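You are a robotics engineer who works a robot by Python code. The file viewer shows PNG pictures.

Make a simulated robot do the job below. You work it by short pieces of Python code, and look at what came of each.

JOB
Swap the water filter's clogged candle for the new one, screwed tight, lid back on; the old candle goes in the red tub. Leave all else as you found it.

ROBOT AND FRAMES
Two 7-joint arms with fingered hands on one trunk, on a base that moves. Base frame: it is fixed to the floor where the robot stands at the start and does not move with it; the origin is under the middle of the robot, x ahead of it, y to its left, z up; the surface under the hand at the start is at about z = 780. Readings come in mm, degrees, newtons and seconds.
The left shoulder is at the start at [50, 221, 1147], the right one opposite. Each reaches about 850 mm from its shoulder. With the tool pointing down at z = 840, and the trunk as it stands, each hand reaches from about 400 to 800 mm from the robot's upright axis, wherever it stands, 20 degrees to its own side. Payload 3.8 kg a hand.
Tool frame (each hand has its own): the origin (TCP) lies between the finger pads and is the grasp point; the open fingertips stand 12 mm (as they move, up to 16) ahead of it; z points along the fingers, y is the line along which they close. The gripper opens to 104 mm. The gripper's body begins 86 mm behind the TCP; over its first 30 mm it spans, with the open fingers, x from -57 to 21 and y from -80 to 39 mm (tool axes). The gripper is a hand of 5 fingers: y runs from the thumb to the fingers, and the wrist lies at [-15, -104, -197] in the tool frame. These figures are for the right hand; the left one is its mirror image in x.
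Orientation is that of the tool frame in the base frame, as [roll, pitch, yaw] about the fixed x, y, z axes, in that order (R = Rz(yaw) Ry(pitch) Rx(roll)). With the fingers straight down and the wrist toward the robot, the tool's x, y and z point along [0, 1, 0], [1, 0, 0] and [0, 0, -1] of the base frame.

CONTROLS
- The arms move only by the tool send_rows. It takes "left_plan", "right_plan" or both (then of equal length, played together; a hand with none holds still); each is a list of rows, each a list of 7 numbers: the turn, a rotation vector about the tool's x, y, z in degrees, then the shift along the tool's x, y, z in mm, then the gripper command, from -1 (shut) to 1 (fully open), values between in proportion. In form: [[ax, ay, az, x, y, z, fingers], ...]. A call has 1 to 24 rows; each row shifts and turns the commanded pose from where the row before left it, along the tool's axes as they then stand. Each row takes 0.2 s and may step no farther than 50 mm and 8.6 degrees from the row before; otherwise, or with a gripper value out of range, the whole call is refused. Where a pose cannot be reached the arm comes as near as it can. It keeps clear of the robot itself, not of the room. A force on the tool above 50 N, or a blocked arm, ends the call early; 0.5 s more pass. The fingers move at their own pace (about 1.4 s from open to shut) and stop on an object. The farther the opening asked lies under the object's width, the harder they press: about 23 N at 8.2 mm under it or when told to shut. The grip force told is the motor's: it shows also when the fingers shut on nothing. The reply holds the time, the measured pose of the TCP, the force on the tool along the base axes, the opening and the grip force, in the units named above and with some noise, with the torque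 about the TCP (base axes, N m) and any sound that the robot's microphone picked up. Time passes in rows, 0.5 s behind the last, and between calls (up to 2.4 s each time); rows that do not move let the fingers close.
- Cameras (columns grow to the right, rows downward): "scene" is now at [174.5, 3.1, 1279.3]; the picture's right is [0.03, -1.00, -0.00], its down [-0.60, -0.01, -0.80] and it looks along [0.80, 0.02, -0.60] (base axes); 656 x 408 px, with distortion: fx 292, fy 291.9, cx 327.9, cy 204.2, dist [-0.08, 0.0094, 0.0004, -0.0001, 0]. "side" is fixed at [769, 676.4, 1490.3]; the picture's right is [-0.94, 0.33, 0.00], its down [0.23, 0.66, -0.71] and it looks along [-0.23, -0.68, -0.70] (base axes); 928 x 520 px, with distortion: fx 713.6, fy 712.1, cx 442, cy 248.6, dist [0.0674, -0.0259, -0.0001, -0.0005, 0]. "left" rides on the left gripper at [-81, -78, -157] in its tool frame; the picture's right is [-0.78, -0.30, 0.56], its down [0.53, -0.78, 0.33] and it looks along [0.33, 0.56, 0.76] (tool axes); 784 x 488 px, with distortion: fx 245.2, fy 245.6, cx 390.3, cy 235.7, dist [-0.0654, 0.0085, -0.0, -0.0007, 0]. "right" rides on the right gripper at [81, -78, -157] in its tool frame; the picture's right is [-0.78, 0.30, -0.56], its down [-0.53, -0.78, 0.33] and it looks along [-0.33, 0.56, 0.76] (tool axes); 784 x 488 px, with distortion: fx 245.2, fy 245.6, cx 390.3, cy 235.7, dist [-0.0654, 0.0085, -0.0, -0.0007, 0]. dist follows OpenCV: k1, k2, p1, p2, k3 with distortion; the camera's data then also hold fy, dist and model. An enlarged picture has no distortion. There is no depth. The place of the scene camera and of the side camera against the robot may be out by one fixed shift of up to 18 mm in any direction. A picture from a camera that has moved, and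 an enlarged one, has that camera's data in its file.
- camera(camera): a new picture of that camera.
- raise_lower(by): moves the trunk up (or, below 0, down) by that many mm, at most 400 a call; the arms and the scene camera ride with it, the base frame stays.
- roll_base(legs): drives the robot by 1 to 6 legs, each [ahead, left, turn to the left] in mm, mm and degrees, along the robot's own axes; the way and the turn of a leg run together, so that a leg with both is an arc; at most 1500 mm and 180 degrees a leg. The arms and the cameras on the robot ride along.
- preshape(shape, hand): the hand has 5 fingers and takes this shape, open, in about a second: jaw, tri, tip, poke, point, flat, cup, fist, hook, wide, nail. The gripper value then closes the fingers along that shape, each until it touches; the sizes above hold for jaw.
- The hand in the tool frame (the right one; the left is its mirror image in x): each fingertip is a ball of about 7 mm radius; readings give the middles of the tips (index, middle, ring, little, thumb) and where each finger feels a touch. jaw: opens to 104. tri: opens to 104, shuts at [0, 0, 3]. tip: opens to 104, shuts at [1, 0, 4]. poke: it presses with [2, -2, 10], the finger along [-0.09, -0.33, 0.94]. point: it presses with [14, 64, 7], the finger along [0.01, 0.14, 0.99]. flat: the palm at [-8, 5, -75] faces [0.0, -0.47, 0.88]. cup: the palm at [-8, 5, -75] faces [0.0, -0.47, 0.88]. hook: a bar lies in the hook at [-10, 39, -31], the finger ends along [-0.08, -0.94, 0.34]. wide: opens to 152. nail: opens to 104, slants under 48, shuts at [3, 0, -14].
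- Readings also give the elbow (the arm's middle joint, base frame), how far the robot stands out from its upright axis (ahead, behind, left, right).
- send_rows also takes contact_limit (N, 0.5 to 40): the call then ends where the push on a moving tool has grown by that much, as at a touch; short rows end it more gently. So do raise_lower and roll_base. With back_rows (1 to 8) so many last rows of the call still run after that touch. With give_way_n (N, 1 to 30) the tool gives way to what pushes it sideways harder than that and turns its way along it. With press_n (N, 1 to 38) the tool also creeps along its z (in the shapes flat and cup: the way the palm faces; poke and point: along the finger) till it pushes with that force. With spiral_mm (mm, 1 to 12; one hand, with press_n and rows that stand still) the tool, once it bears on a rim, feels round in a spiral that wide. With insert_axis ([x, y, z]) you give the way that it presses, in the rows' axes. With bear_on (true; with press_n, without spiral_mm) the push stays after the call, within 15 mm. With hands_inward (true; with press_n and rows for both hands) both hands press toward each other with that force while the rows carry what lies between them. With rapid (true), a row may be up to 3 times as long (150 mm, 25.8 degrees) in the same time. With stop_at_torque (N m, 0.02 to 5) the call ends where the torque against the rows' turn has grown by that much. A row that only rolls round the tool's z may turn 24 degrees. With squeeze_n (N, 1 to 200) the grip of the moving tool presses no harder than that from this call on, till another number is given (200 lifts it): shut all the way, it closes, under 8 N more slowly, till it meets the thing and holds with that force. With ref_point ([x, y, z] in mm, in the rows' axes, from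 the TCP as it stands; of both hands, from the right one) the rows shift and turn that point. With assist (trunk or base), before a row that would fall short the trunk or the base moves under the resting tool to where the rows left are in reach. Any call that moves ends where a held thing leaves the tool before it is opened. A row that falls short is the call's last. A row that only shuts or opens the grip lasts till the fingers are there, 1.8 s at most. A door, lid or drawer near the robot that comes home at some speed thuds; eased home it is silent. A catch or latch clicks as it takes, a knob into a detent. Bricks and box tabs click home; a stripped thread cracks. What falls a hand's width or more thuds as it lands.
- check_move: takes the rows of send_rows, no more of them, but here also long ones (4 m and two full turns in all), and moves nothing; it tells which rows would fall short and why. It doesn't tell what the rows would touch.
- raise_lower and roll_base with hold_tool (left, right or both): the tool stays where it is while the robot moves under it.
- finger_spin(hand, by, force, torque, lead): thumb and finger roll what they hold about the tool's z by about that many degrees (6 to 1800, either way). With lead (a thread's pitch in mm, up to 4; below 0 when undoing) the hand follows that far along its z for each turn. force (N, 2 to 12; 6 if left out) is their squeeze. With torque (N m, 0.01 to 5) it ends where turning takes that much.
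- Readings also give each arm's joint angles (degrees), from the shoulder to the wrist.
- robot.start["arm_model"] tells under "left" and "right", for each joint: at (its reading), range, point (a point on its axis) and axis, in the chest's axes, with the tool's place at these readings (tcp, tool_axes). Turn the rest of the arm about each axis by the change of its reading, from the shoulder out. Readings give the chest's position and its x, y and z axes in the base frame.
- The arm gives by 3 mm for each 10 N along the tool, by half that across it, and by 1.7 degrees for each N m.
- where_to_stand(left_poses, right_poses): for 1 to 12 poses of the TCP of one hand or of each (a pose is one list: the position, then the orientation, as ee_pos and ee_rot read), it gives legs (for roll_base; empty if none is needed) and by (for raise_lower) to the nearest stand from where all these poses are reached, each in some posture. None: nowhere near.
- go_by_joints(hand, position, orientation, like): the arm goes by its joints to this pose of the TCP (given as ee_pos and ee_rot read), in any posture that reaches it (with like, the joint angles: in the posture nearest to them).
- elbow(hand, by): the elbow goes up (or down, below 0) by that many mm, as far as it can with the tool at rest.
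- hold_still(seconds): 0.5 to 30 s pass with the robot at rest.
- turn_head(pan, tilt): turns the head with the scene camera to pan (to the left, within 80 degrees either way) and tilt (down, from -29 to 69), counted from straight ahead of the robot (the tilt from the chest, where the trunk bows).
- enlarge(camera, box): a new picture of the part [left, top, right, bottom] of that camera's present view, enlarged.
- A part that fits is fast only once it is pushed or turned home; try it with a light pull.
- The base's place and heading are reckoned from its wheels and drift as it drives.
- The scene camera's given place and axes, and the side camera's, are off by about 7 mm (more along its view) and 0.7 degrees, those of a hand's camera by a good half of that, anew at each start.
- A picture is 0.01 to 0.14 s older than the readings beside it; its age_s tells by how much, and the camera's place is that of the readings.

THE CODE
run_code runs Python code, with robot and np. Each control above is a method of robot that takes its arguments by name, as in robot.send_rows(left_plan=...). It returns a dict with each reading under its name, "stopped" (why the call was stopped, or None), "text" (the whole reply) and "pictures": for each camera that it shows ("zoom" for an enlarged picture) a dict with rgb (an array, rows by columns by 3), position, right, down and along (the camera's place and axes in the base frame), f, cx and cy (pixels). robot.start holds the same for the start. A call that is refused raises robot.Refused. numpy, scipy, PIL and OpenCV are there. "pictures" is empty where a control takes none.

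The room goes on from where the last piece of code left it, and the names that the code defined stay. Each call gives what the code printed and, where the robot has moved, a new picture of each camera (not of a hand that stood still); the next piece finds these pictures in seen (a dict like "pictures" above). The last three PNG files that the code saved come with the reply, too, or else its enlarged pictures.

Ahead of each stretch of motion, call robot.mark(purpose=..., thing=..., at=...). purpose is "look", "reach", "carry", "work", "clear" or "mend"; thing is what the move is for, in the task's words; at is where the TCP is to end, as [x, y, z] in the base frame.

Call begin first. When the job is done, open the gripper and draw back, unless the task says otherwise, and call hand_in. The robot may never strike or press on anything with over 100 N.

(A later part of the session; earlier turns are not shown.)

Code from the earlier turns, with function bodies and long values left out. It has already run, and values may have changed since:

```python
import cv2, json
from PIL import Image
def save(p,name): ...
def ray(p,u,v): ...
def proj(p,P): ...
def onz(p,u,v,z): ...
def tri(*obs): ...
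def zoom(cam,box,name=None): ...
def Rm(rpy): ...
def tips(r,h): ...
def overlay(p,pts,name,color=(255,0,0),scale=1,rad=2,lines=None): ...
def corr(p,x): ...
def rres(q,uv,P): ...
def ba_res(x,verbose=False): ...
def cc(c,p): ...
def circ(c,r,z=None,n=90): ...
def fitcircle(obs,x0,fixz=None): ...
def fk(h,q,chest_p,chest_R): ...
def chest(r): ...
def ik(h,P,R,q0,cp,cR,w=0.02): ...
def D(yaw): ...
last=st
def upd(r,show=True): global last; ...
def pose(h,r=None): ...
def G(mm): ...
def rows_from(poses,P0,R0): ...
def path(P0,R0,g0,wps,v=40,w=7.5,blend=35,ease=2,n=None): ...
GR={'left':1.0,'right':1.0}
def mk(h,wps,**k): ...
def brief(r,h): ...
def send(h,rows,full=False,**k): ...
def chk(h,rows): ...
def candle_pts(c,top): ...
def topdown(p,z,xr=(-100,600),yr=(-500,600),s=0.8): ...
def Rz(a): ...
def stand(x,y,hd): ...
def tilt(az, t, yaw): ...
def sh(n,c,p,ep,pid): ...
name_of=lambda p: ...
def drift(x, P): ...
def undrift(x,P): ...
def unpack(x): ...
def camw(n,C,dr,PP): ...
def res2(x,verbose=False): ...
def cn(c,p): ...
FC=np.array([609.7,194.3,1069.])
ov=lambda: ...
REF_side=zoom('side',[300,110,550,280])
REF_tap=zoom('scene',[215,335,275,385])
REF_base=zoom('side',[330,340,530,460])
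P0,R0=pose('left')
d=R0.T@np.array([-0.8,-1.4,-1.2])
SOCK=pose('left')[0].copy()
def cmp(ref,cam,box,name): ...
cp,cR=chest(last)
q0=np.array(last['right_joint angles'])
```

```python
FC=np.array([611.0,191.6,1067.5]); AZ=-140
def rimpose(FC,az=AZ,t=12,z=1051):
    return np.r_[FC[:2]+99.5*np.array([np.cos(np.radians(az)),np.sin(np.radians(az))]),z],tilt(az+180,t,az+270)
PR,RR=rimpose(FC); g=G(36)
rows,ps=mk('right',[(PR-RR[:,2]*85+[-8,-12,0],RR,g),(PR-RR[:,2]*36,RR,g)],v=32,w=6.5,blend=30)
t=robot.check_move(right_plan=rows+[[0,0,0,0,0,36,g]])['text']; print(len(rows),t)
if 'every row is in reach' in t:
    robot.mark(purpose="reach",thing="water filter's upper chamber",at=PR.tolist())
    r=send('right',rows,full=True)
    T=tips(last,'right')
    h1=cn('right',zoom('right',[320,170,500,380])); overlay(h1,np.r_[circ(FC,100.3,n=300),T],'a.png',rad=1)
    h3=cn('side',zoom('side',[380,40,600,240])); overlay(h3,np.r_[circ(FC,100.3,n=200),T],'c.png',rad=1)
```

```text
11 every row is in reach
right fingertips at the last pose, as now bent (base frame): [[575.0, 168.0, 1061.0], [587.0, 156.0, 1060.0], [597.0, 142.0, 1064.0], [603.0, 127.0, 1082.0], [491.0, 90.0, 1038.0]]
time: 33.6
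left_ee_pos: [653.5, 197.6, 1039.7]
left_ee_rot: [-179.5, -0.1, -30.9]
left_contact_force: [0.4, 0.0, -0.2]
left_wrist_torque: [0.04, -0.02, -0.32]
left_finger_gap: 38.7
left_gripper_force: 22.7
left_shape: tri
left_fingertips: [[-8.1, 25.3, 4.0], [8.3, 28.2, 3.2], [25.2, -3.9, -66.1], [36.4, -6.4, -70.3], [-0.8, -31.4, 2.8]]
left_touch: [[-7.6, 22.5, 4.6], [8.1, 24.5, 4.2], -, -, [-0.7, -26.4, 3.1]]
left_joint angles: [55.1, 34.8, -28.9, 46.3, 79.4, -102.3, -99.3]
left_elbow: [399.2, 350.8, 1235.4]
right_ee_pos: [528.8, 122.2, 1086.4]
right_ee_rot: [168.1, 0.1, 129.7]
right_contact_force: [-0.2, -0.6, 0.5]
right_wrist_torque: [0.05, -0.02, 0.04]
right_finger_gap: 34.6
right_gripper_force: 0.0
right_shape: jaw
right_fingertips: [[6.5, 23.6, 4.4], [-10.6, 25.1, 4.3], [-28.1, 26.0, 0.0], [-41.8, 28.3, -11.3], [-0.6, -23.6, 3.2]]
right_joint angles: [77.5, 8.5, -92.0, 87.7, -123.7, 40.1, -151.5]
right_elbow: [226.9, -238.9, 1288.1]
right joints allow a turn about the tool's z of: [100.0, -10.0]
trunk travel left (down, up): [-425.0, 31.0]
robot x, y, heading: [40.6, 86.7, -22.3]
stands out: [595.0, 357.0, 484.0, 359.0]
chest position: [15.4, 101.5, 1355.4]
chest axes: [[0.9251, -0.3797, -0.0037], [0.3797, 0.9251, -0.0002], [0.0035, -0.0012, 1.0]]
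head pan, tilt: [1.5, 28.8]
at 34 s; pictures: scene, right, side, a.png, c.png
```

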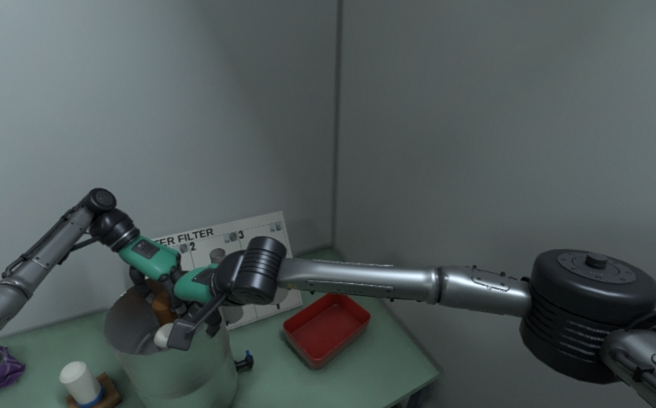

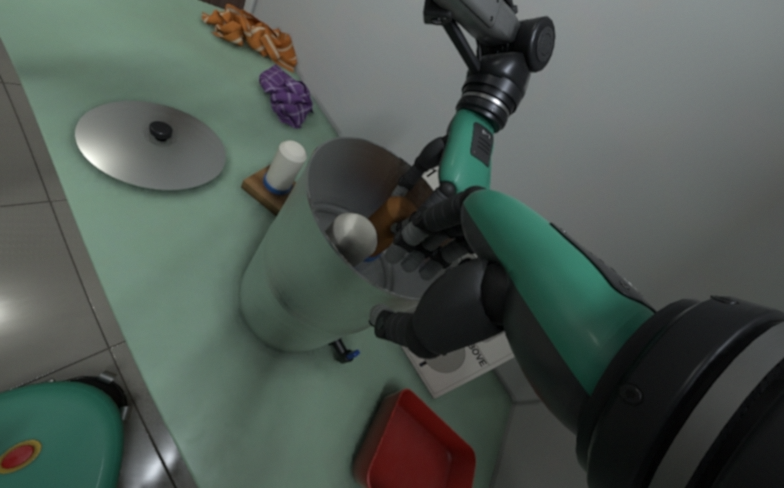

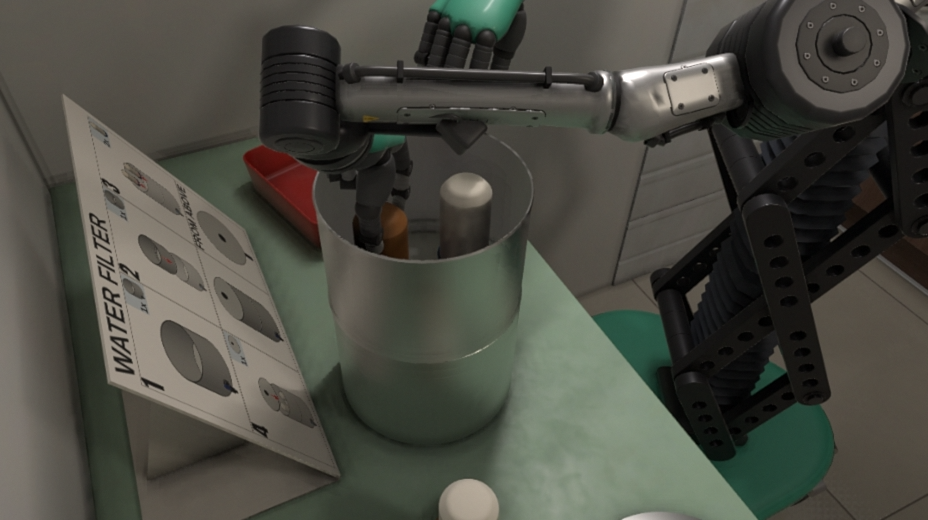

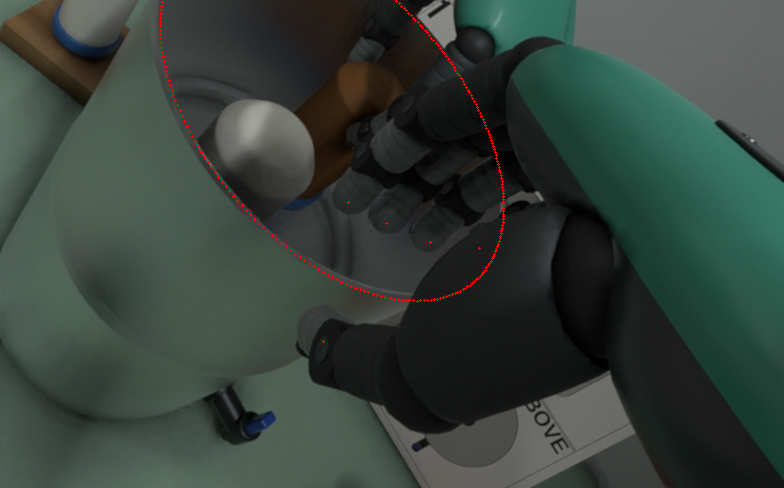

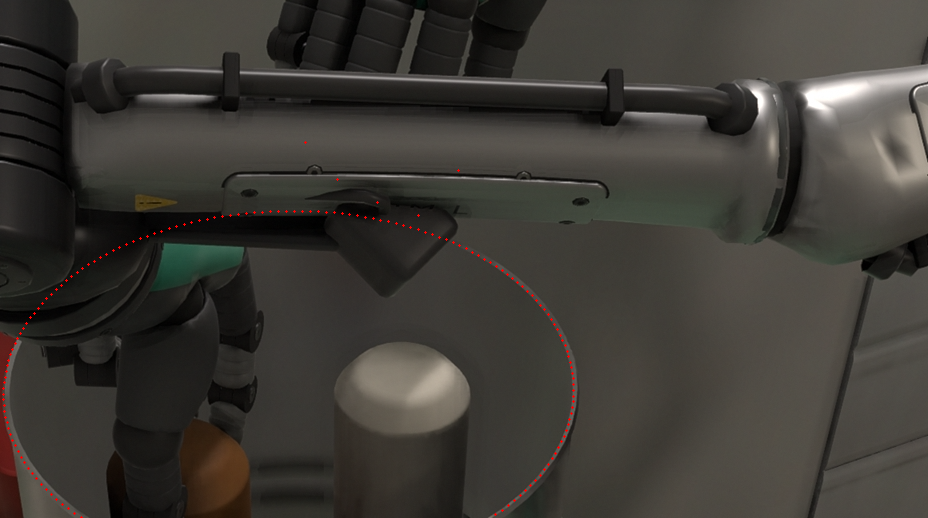

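```python
rows,ps=mk('right',[(PR+RR[:,1]*1.0,RR,G(32))],v=6,ease=0)
r=send('right',rows,contact_limit=4)
if not r['stopped']:
    r=send('right',[[0,0,0,0,0,0,-1],[0,0,0,0,0,0,-1]],full=True)
    _=cmp(REF_side,'side',[300,110,550,280],'a.png')
    h1=cn('right',zoom('right',[320,170,500,380])); overlay(h1,np.r_[circ(FC,100.3,n=300),tips(last,'right')],'b.png',rad=1)
    zz=zoom('side',[320,270,540,400],'c.png')
```

```text
right t 35.5 stop None pos [536.2, 129.3, 1050.4] rot [168.1, 0.0, 130.1] F [-0.3, -0.2, 0.2] T [-0.01, 0.01, -0.03] gap 32.3 grip 0.1 q [74.4, 5.7, -94.2, 82.3, -125.1, 36.3, -153.1]
time: 37.2
left_ee_pos: [653.5, 197.6, 1039.6]
left_ee_rot: [-179.6, 0.1, -30.8]
left_contact_force: [-0.8, -0.7, 0.7]
left_mean force: [0.02, 0.0, 0.01]
left_wrist_torque: [0.03, -0.01, -0.17]
left_finger_gap: 38.8
left_gripper_force: 23.0
left_shape: tri
left_fingertips: [[-8.1, 25.3, 4.0], [9.5, 27.5, 3.3], [25.2, -3.9, -66.1], [36.4, -6.4, -70.3], [-0.8, -31.4, 2.8]]
left_touch: [[-7.7, 22.2, 4.1], [7.6, 23.8, 3.5], -, -, [-1.1, -25.5, 2.5]]
left_joint angles: [55.0, 34.9, -28.9, 46.4, 79.4, -102.3, -99.1]
left_elbow: [399.4, 352.5, 1232.7]
right_ee_pos: [536.2, 129.4, 1050.2]
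right_ee_rot: [168.1, 0.0, 130.1]
right_contact_force: [-0.5, 1.4, 0.0]
right_mean force: [0.13, 0.84, 0.26]
right_wrist_torque: [-0.03, 0.01, 0.07]
right_finger_gap: 1.1
right_gripper_force: 22.9
right_shape: jaw
right_fingertips: [[6.4, 4.7, 4.2], [-11.1, 4.0, 4.3], [-27.9, 10.0, -0.6], [-42.4, 17.5, -11.5], [0.1, -11.4, 3.2]]
right_touch: [[5.6, -0.4, 2.2], [-11.7, -1.4, 2.1], [-28.5, 4.5, -0.8], [-45.2, 13.5, -13.2], [0.0, -5.3, 3.9]]
right_joint angles: [74.4, 5.7, -94.2, 82.3, -125.1, 36.2, -153.1]
right_elbow: [230.8, -223.1, 1273.2]
right joints allow a turn about the tool's z of: [90.0, -10.0]
trunk travel left (down, up): [-425.0, 31.0]
robot x, y, heading: [40.6, 86.8, -22.3]
stands out: [594.0, 357.0, 484.0, 359.0]
chest position: [15.4, 101.6, 1355.4]
chest axes: [[0.9251, -0.3797, -0.0037], [0.3797, 0.9251, -0.0003], [0.0035, -0.0011, 1.0]]
head pan, tilt: [1.5, 28.8]
at 37 s; pictures: scene, right, side, a.png, b.png, c.png
```

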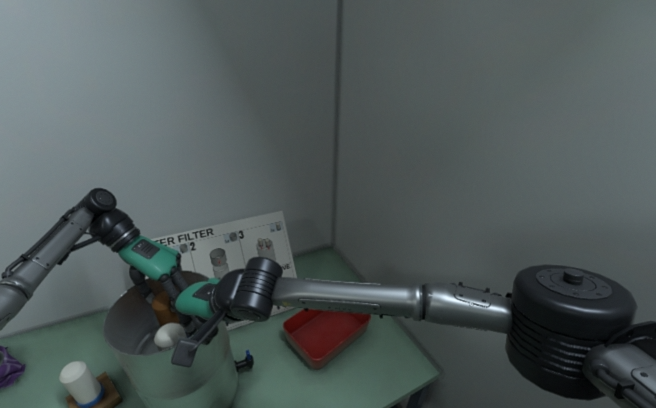

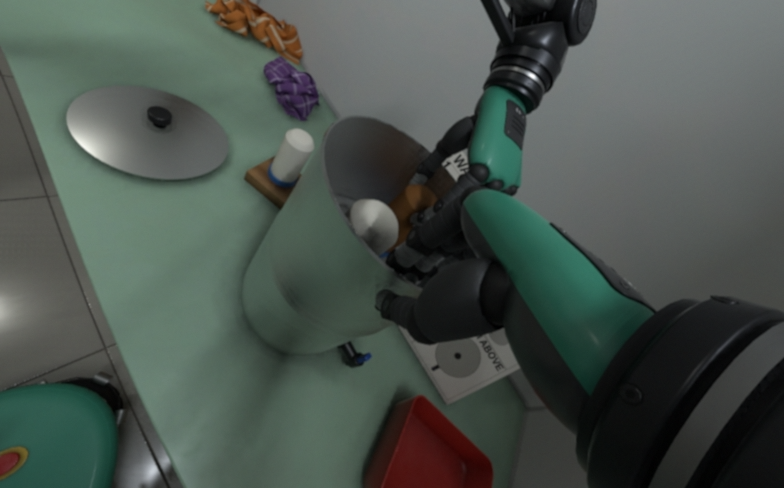

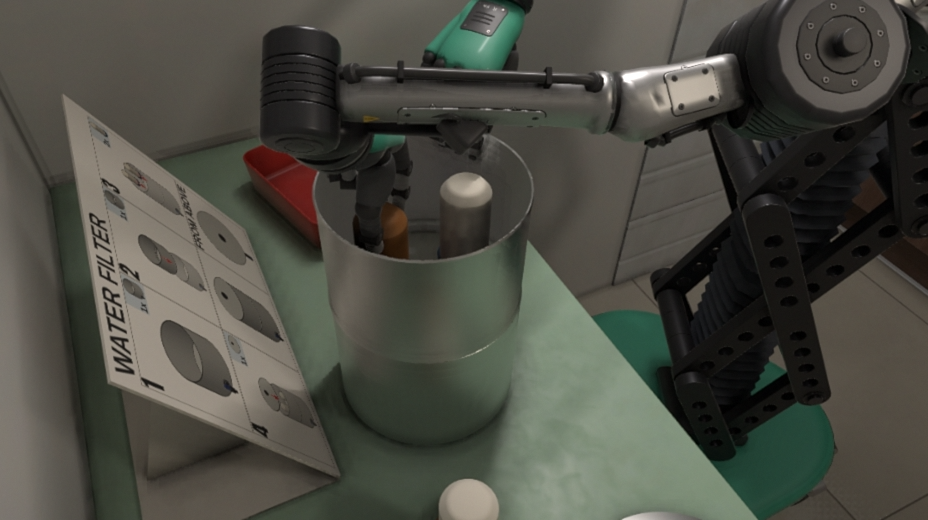

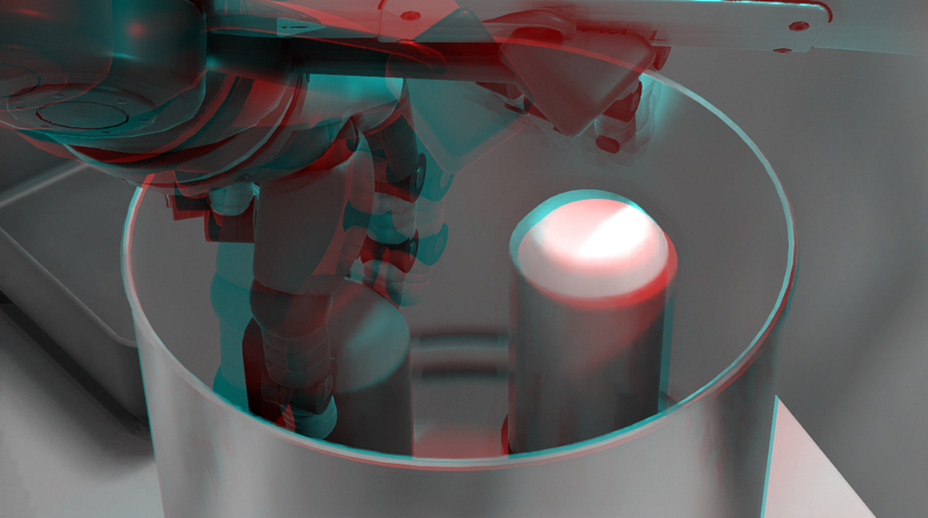

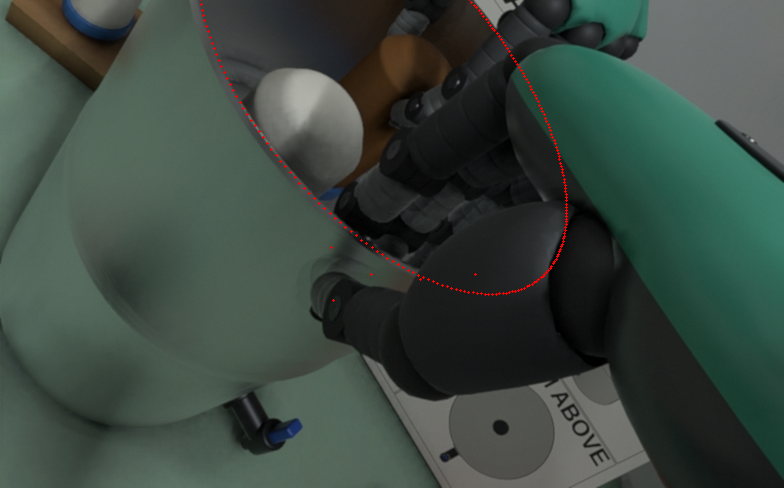

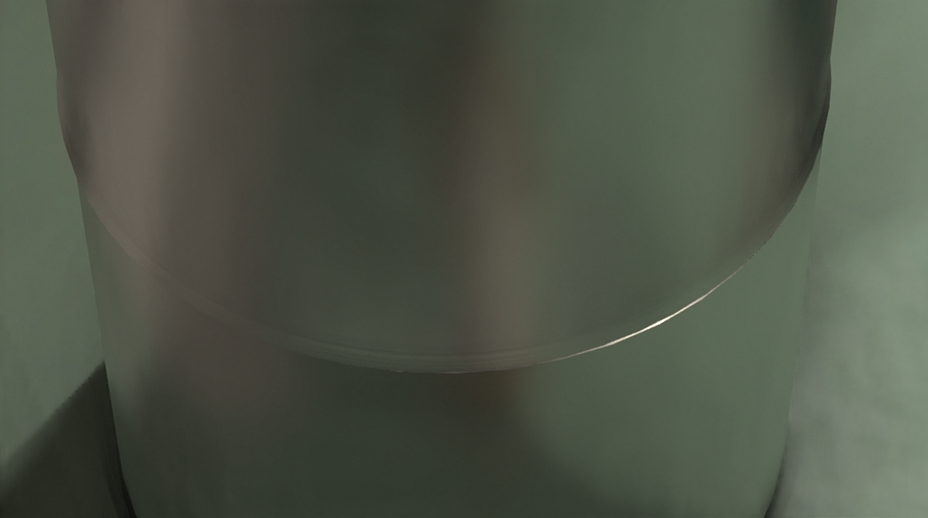

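```python
RIMHOLD=pose('right')
print(robot.check_move(left_plan=[[0,0,-7,0,0,0,-1]]*7)['text'])
robot.mark(purpose="work",thing="clogged candle",at=SOCK.tolist())
r=send('left',[[0,0,-3,0,0,0,-1]]*7,stop_at_torque=0.3); brief(r,'right'); print(r['left_touch'], r['text'].splitlines()[-1])
_=cmp(REF_side,'side',[300,110,550,280],'a.png')
zz=zoom('left',[340,200,500,345],'b.png')
```

```text
every row is in reach
left fingertips at the last pose, as now bent (base frame): [[654.0, 170.0, 1036.0], [672.0, 174.0, 1037.0], [676.0, 209.0, 1106.0], [687.0, 215.0, 1110.0], [643.0, 226.0, 1037.0]]
left t 39.1 stop None pos [655.2, 196.9, 1039.1] rot [-179.6, -0.2, -9.3] F [1.9, -1.2, 0.6] T [0.07, -0.01, -0.07] gap 39.0 grip 23.2 q [43.5, 40.2, -21.8, 62.9, 80.2, -90.9, -76.1]
right t 39.1 stop None pos [534.9, 129.8, 1050.5] rot [168.3, 0.1, 130.5] F [-2.7, 0.3, -0.7] T [-0.04, 0.03, 0.23] gap 0.0 grip 23.3 q [74.5, 5.7, -94.3, 82.2, -124.5, 36.1, -153.7]
[[-8.3, 23.0, 3.7], [6.1, 23.7, 3.2], None, None, [-2.0, -25.3, 3.1]] head pan, tilt: [1.5, 28.8]
at 39 s; pictures: scene, left, side, a.png, b.png
```

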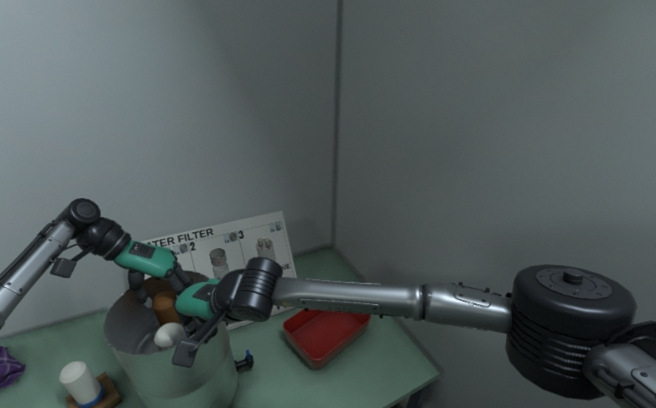

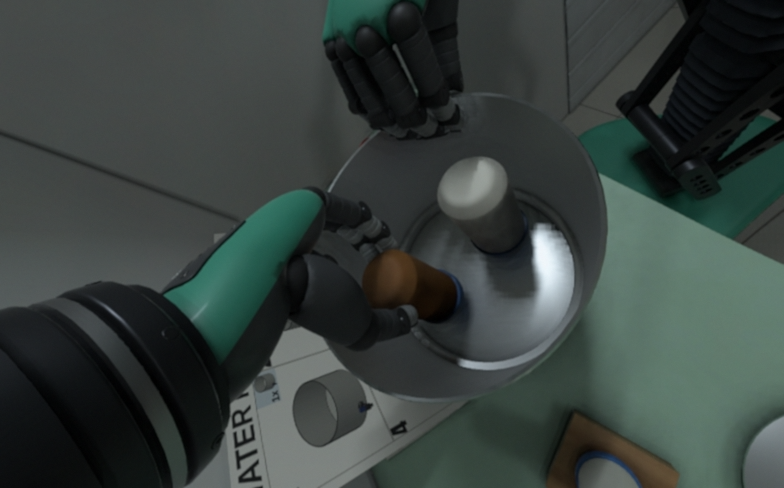

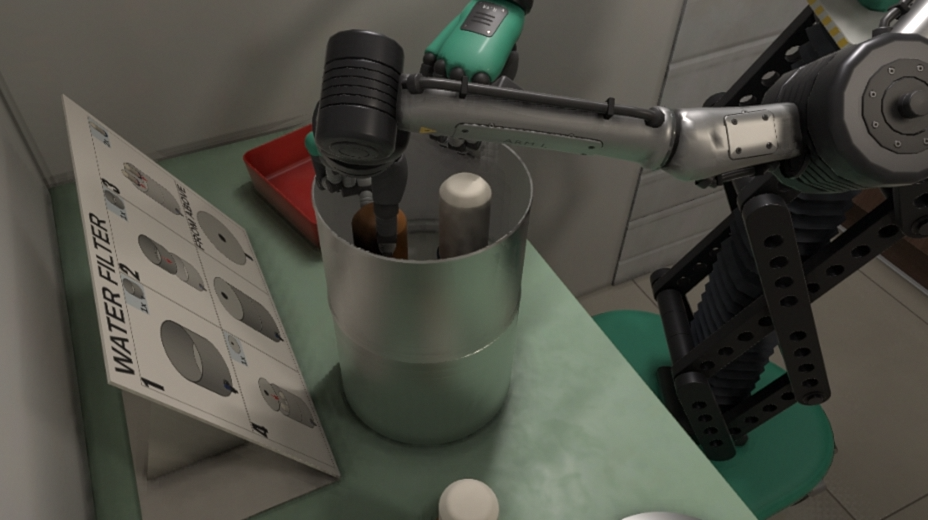

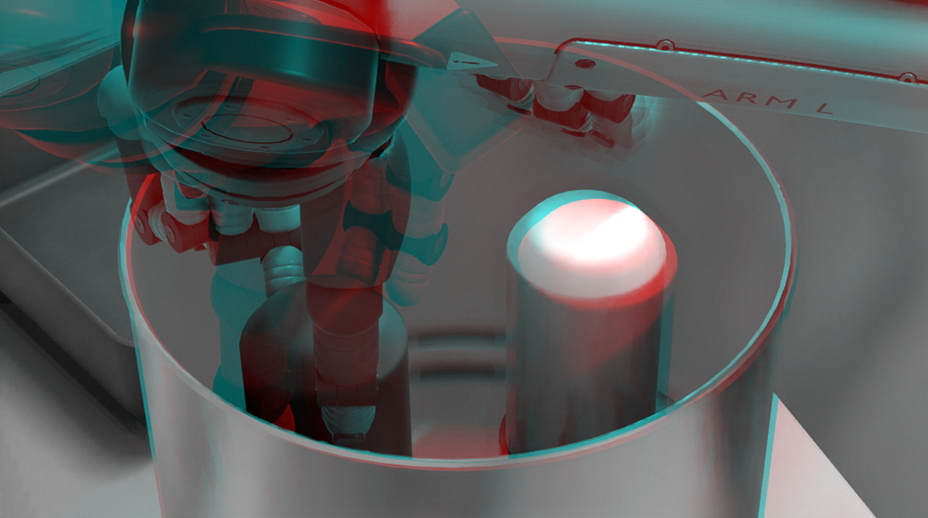

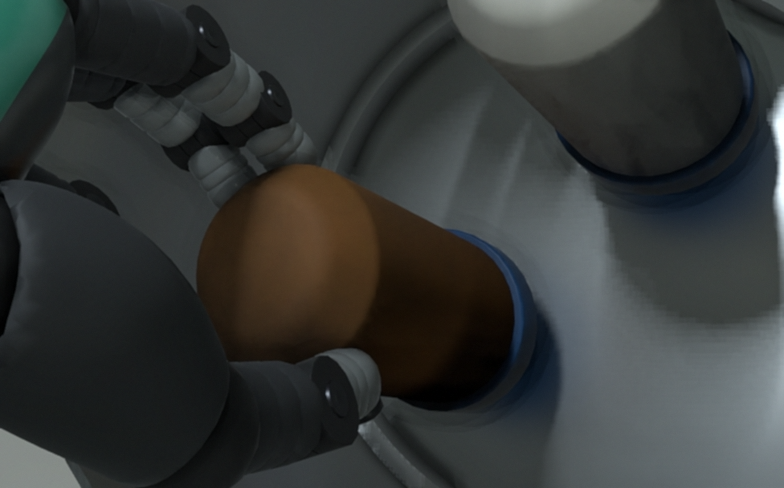

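```python
def yaw(h='left'): return last[h+'_ee_rot'][2]
def turn_rows(dyaw,g,dz=0,n=5):
    w=np.sin(np.pi*(np.arange(n)+.8)/(n+.6)); w/=w.sum()
    return [[0,0,float(-dyaw*a),0,0,0,g] for a in w]
GO=G(58)
def line(r,tag=''):
    print(tag,'t',r['time'],r['stopped'],'pos',r['left_ee_pos'],'rot',r['left_ee_rot'],'F',r['left_contact_force'],r.get('left_mean force'),'T',r['left_wrist_torque'],'gap',r['left_finger_gap'],'touch',r.get('left_touch'),'| R F',r['right_contact_force'],'T',r['right_wrist_torque'], [l for l in r['text'].splitlines() if 'sound' in l or 'heard' in l])
def go(rows,tag='',**k):
    r=robot.send_rows(left_plan=rows,**k); upd(r,False); GR['left']=rows[-1][6]; line(r,tag); return r
TURNED=25
r=go(turn_rows(27,-1,n=3),'rest',stop_at_torque=0.4); TURNED+=27
LZ=[cn('left',zoom('left',[340,200,500,345],'a.png'))]
for k in range(2):
    if r['stopped']: break
    r=go([[0,0,0,0,0,0,GO]]+turn_rows(-61,GO)+[[0,0,0,0,0,-0.5,GO],[0,0,0,0,0,0,-1]],'regrip')
    if r['stopped'] or abs(r['left_finger_gap']-41)>4: break
    r=go(turn_rows(61,-1),'turn',stop_at_torque=0.4); TURNED+=61
    LZ.append(cn('left',zoom('left',[340,200,500,345],'bc'[k]+'.png')))
```

```text
rest t 40.2 None pos [654.7, 196.6, 1039.3] rot [-179.8, -0.5, 18.1] F [2.0, -0.9, 0.3] None T [0.03, 0.04, -0.02] gap 39.0 touch [[-7.8, 22.5, 3.5], [7.6, 23.8, 3.2], None, None, [-0.4, -26.1, 2.9]] | R F [-2.8, 0.4, 0.5] T [-0.04, 0.07, 0.21] []
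regrip t 44.3 None pos [654.1, 197.9, 1039.8] rot [-179.9, -0.4, -43.0] F [-0.2, 0.0, 0.6] None T [-0.07, 0.03, -0.02] gap 39.0 touch [[-7.5, 21.8, 4.4], [8.1, 23.6, 3.9], None, None, [0.1, -27.3, 2.9]] | R F [-1.1, 1.5, -0.2] T [-0.11, 0.05, 0.34] []
turn t 45.8 None pos [655.6, 195.6, 1039.9] rot [-180.0, -0.2, 18.0] F [2.1, -2.1, 0.0] None T [0.0, 0.0, -0.06] gap 38.5 touch [[-7.4, 22.3, 3.8], [9.2, 22.7, 4.1], None, None, [1.0, -27.2, 3.1]] | R F [-1.5, 2.2, -0.3] T [-0.11, 0.07, 0.43] []
regrip t 49.8 None pos [654.8, 198.0, 1039.1] rot [-179.8, -0.1, -42.9] F [-1.3, -1.0, -0.3] None T [-0.05, 0.04, -0.03] gap 40.7 touch [[-6.9, 21.3, 3.6], [8.2, 23.1, 3.7], None, None, [1.5, -26.8, 3.0]] | R F [-1.4, 2.6, -0.1] T [-0.09, 0.07, 0.34] []
turn t 51.2 None pos [654.9, 194.1, 1039.7] rot [-179.9, -0.1, 17.6] F [0.7, -4.5, -0.4] None T [-0.04, -0.03, -0.03] gap 37.4 touch [[-7.8, 20.7, 3.7], [8.0, 22.8, 4.0], None, None, [1.5, -26.8, 2.7]] | R F [0.1, 3.9, -1.3] T [-0.09, 0.05, 0.38] []
at 51 s; pictures: scene, left, side, a.png, b.png, c.png
```

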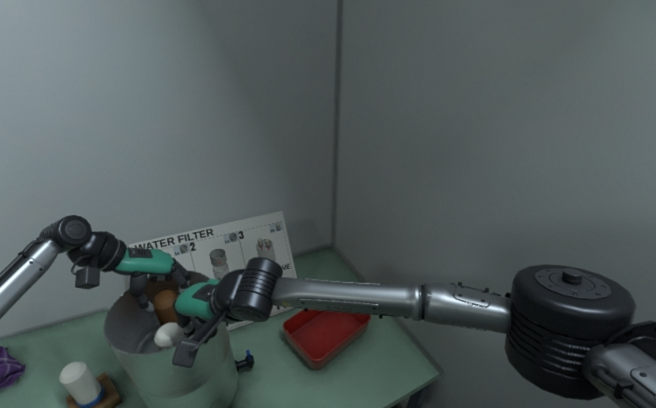

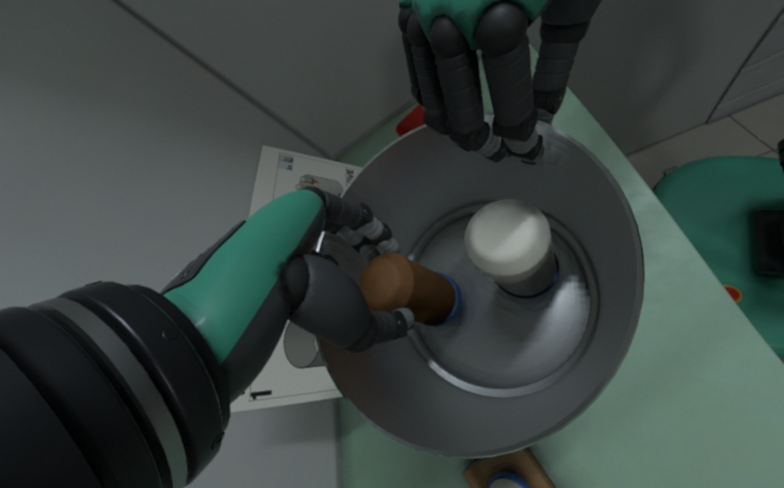

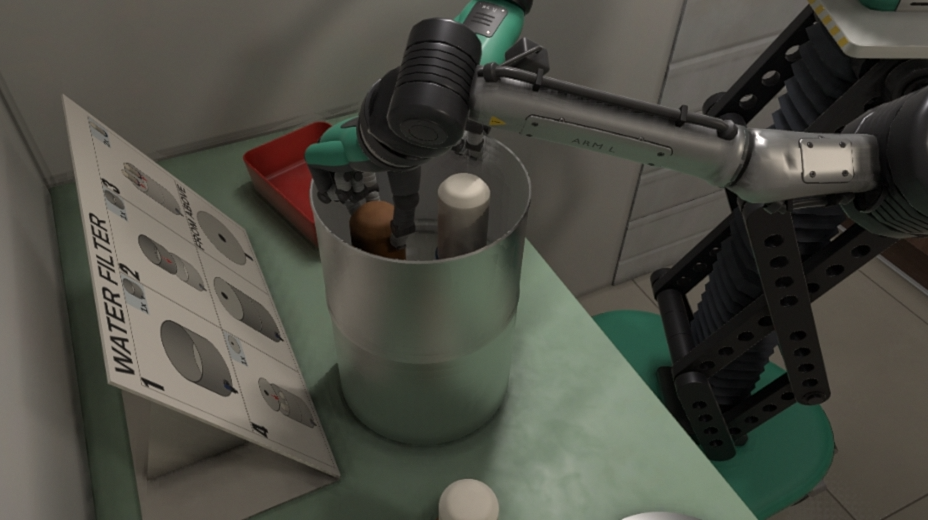

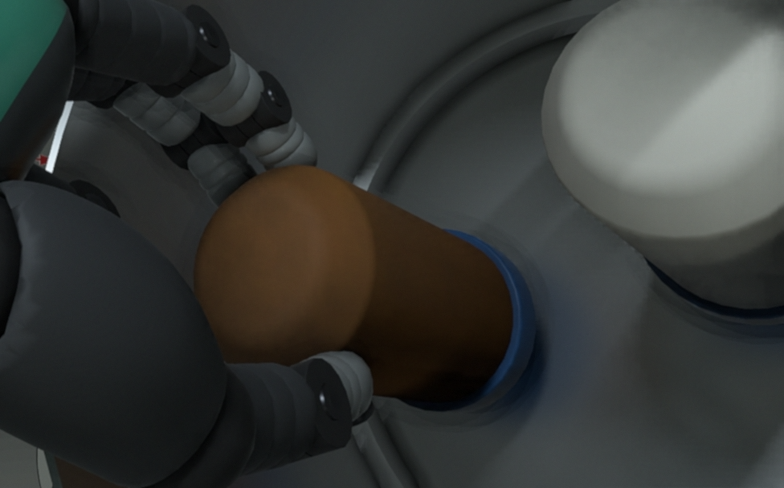

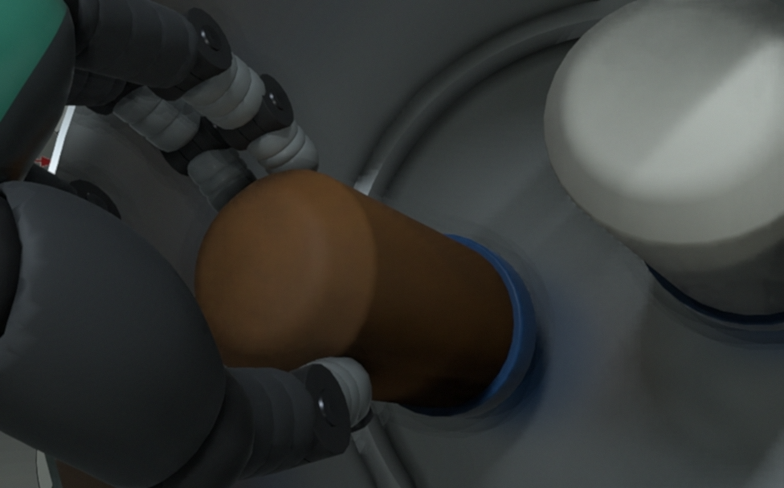

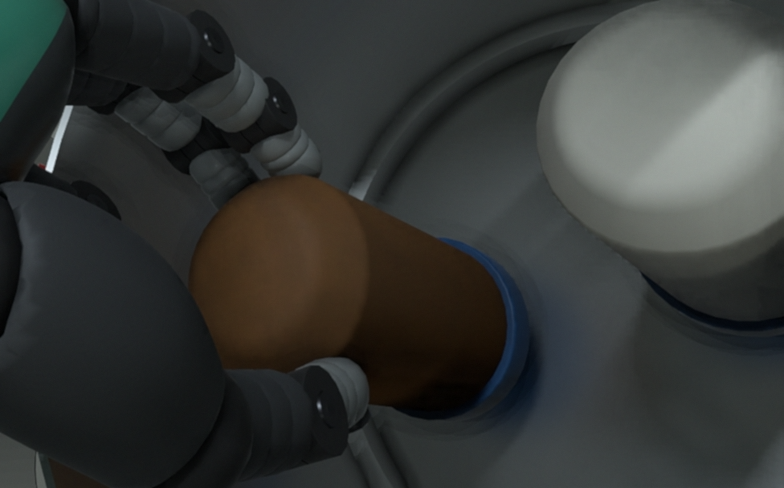

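```python
_=cmp(REF_side,'side',[300,110,550,280],'a.png')
_=cmp(REF_base,'side',[330,340,530,460],'b.png')
h1=cn('left',zoom('left',[310,110,660,470])); 
B=np.array([655.,196.5,1050.]); W=np.array([565.,187.,1050.])
overlay(h1,np.r_[candle_pts(B,B[2]),candle_pts(W,W[2]),circ([610,191.7,1067.5],100.3)],'c.png',rad=1)
print(last['left_joint angles'],last['chest position'],last['right_ee_pos'],last['right_touch'])
```

```text
[31.5, 46.9, -18.8, 80.4, 76.4, -74.3, -45.7] [18.1, 100.0, 1356.3] [536.1, 129.2, 1051.5] [[6.4, 1.4, 2.0], [-12.0, 0.4, 2.8], [-28.8, 3.7, -1.2], [-45.5, 11.9, -13.1], [-1.4, -3.3, 3.3]]
at 51 s; pictures: a.png, b.png, c.png
```

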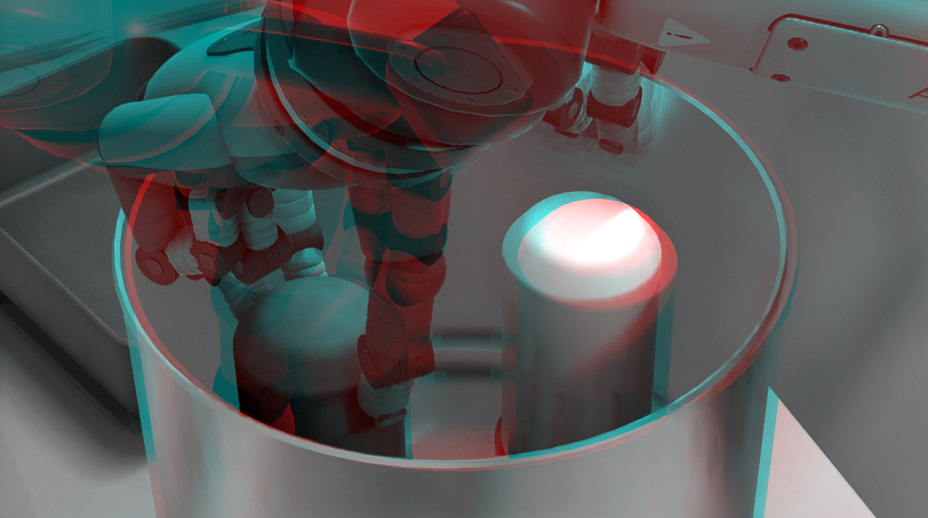

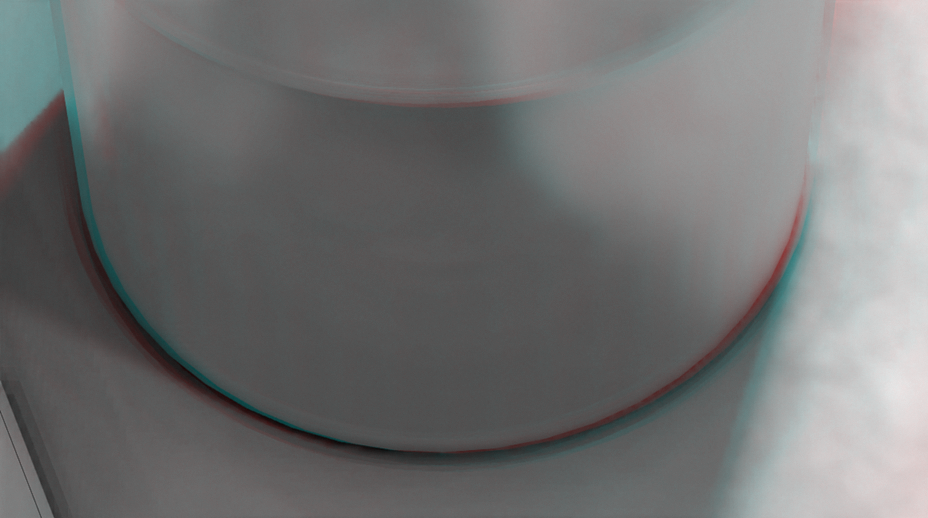

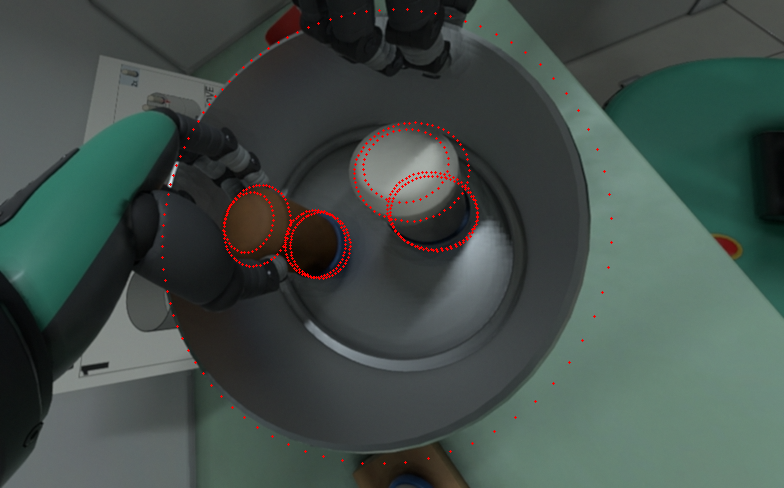

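```python
def stroke_rows(y0,dyaw,dP,g,n=6):
    w=np.sin(np.pi*(np.arange(n)+.8)/(n+.6)); w/=w.sum(); rows=[]; y=y0
    for a in w:
        rows.append([0,0,float(-dyaw*a),*map(float,D(y).T@(np.array(dP,float)*a)),g]); y+=dyaw*a
    return rows
GO=G(58)
for k in range(2):
    back=[1.5,1.0,0.3] if k==0 else [2.0,1.7,0.3]
    r=go([[0,0,0,0,0,0,GO]]+stroke_rows(18,-61,back,GO,n=5)+[[0,0,0,0,0,0,-1]],'regrip')
    if r['stopped'] or abs(r['left_finger_gap']-41)>4: break
    r=go(stroke_rows(-43,61,[-2.0,-1.7,0.3],-1,n=8),'turn',stop_at_torque=0.4); TURNED+=61
    if r['stopped']: break
_=cmp(REF_side,'side',[300,110,550,280],'a.png')
LZ.append(cn('left',zoom('left',[340,200,500,345],'b.png')))
```

```text
regrip t 55.5 None pos [655.8, 198.1, 1040.8] rot [-179.5, 0.0, -42.9] F [-1.1, -0.2, -0.1] None T [0.04, 0.01, -0.05] gap 39.8 touch [[-5.4, 23.1, 3.5], [9.3, 25.2, 3.6], None, None, [-0.1, -24.5, 3.2]] | R F [1.0, 2.7, -0.7] T [-0.12, 0.11, 0.4] []
turn t 57.5 None pos [654.1, 194.6, 1040.5] rot [179.8, -0.2, 17.6] F [-0.6, -5.4, 0.6] None T [0.01, 0.01, -0.04] gap 38.3 touch [[-7.7, 24.3, 4.1], [8.9, 27.0, 3.7], None, None, [1.7, -23.3, 3.5]] | R F [1.1, 4.4, -0.4] T [-0.15, 0.09, 0.42] []
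regrip t 62.9 None pos [656.1, 196.3, 1040.1] rot [-179.6, -0.3, -43.1] F [1.0, 0.6, -1.9] None T [0.02, 0.02, 0.0] gap 36.2 touch [[-6.0, 18.0, 4.2], [9.7, 27.0, 4.1], None, None, [2.5, -19.9, 3.4]] | R F [-0.8, 1.6, 0.0] T [-0.09, 0.08, 0.29] []
at 63 s; pictures: scene, left, side, a.png, b.png
```

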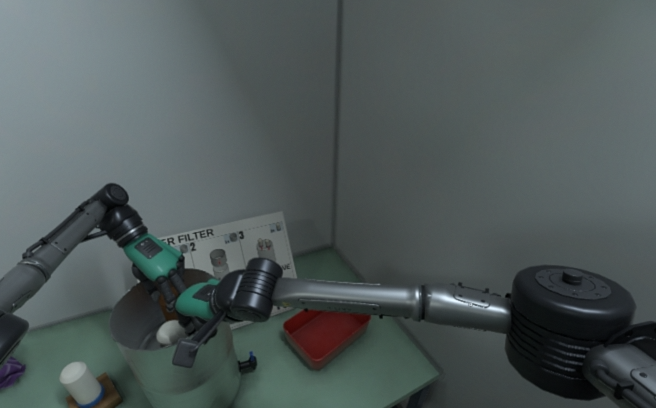

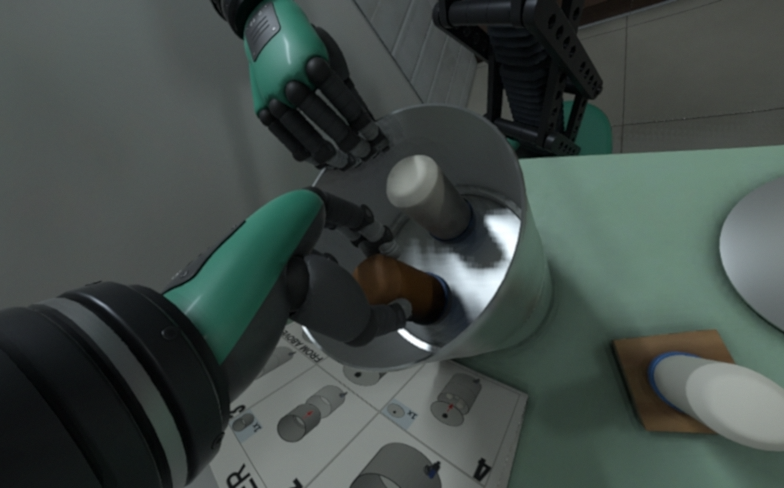

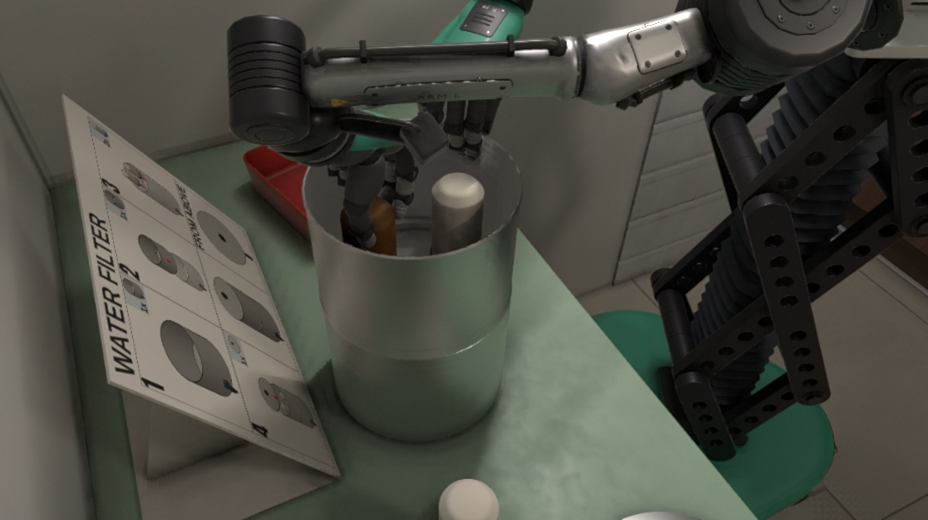

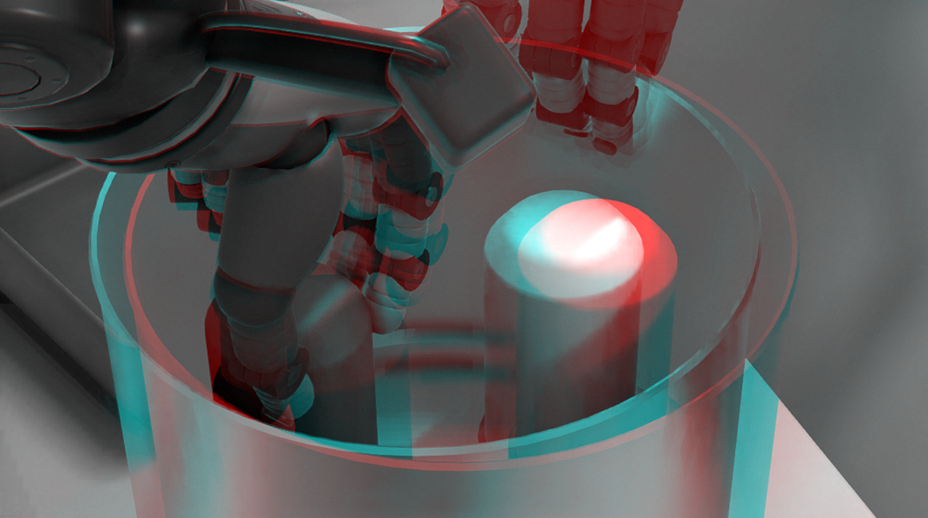

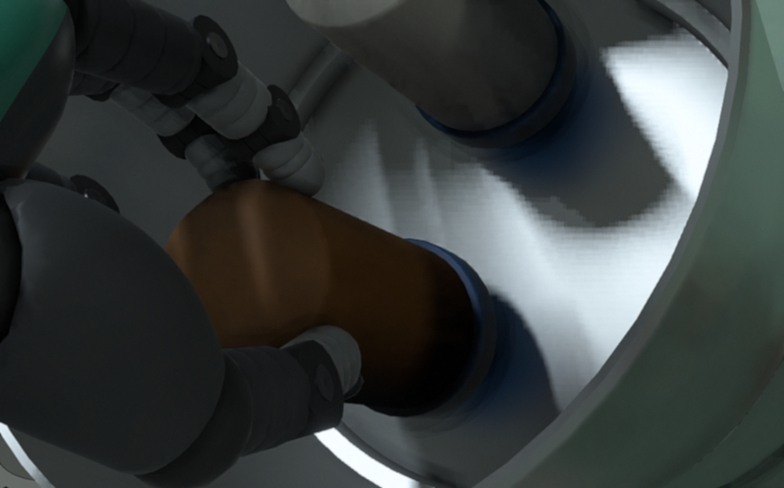

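```python
print(last['text'])
m1=cn('side',zoom('side',[290,110,540,280],'a.png'))
m2=cn('left',zoom('left',[290,90,560,380],'b.png'))
_=cmp(REF_tap,'scene',[215,335,275,385],'c.png')
```

```text
time: 62.9
left_ee_pos: [656.1, 196.3, 1040.1]
left_ee_rot: [-179.6, -0.3, -43.1]
left_contact_force: [1.0, 0.6, -1.9]
left_wrist_torque: [0.02, 0.02, 0.0]
left_finger_gap: 36.2
left_gripper_force: 16.0
left_shape: tri
left_fingertips: [[-9.5, 21.2, 4.4], [9.4, 32.4, 3.7], [25.2, -6.9, -62.7], [35.7, -6.7, -67.6], [0.1, -24.5, 3.0]]
left_touch: [[-6.0, 18.0, 4.2], [9.7, 27.0, 4.1], -, -, [2.5, -19.9, 3.4]]
left_joint angles: [62.9, 30.8, -35.5, 34.3, 78.1, -106.8, -113.9]
left_elbow: [412.8, 321.3, 1259.7]
right_ee_pos: [536.3, 130.6, 1049.5]
right_ee_rot: [168.3, -0.1, 130.6]
right_contact_force: [-0.8, 1.6, 0.0]
right_wrist_torque: [-0.09, 0.08, 0.29]
right_finger_gap: 0.0
right_gripper_force: 23.2
right_shape: jaw
right_fingertips: [[4.5, 6.0, 4.2], [-8.5, 2.6, 4.5], [-28.7, 7.1, -0.5], [-42.5, 12.5, -12.7], [1.0, -7.7, 1.5]]
right_touch: [[6.6, 1.8, 3.0], [-9.2, -1.4, 2.7], [-27.9, 2.4, -1.9], [-42.7, 7.6, -13.2], [-0.1, -2.6, 3.0]]
right_joint angles: [74.4, 5.6, -94.4, 82.0, -124.3, 35.9, -154.0]
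right_elbow: [232.0, -225.8, 1276.9]
left joints allow a turn about the tool's z of: [10.0, -270.0]
trunk travel left (down, up): [-426.0, 30.0]
robot x, y, heading: [40.6, 86.7, -22.3]
stands out: [623.0, 357.0, 475.0, 359.0]
chest position: [17.7, 101.3, 1355.9]
chest axes: [[0.9251, -0.3797, -0.0038], [0.3797, 0.9251, -0.0007], [0.0037, -0.0008, 1.0]]
head pan, tilt: [1.5, 28.8]
at 63 s; pictures: a.png, b.png, c.png
```

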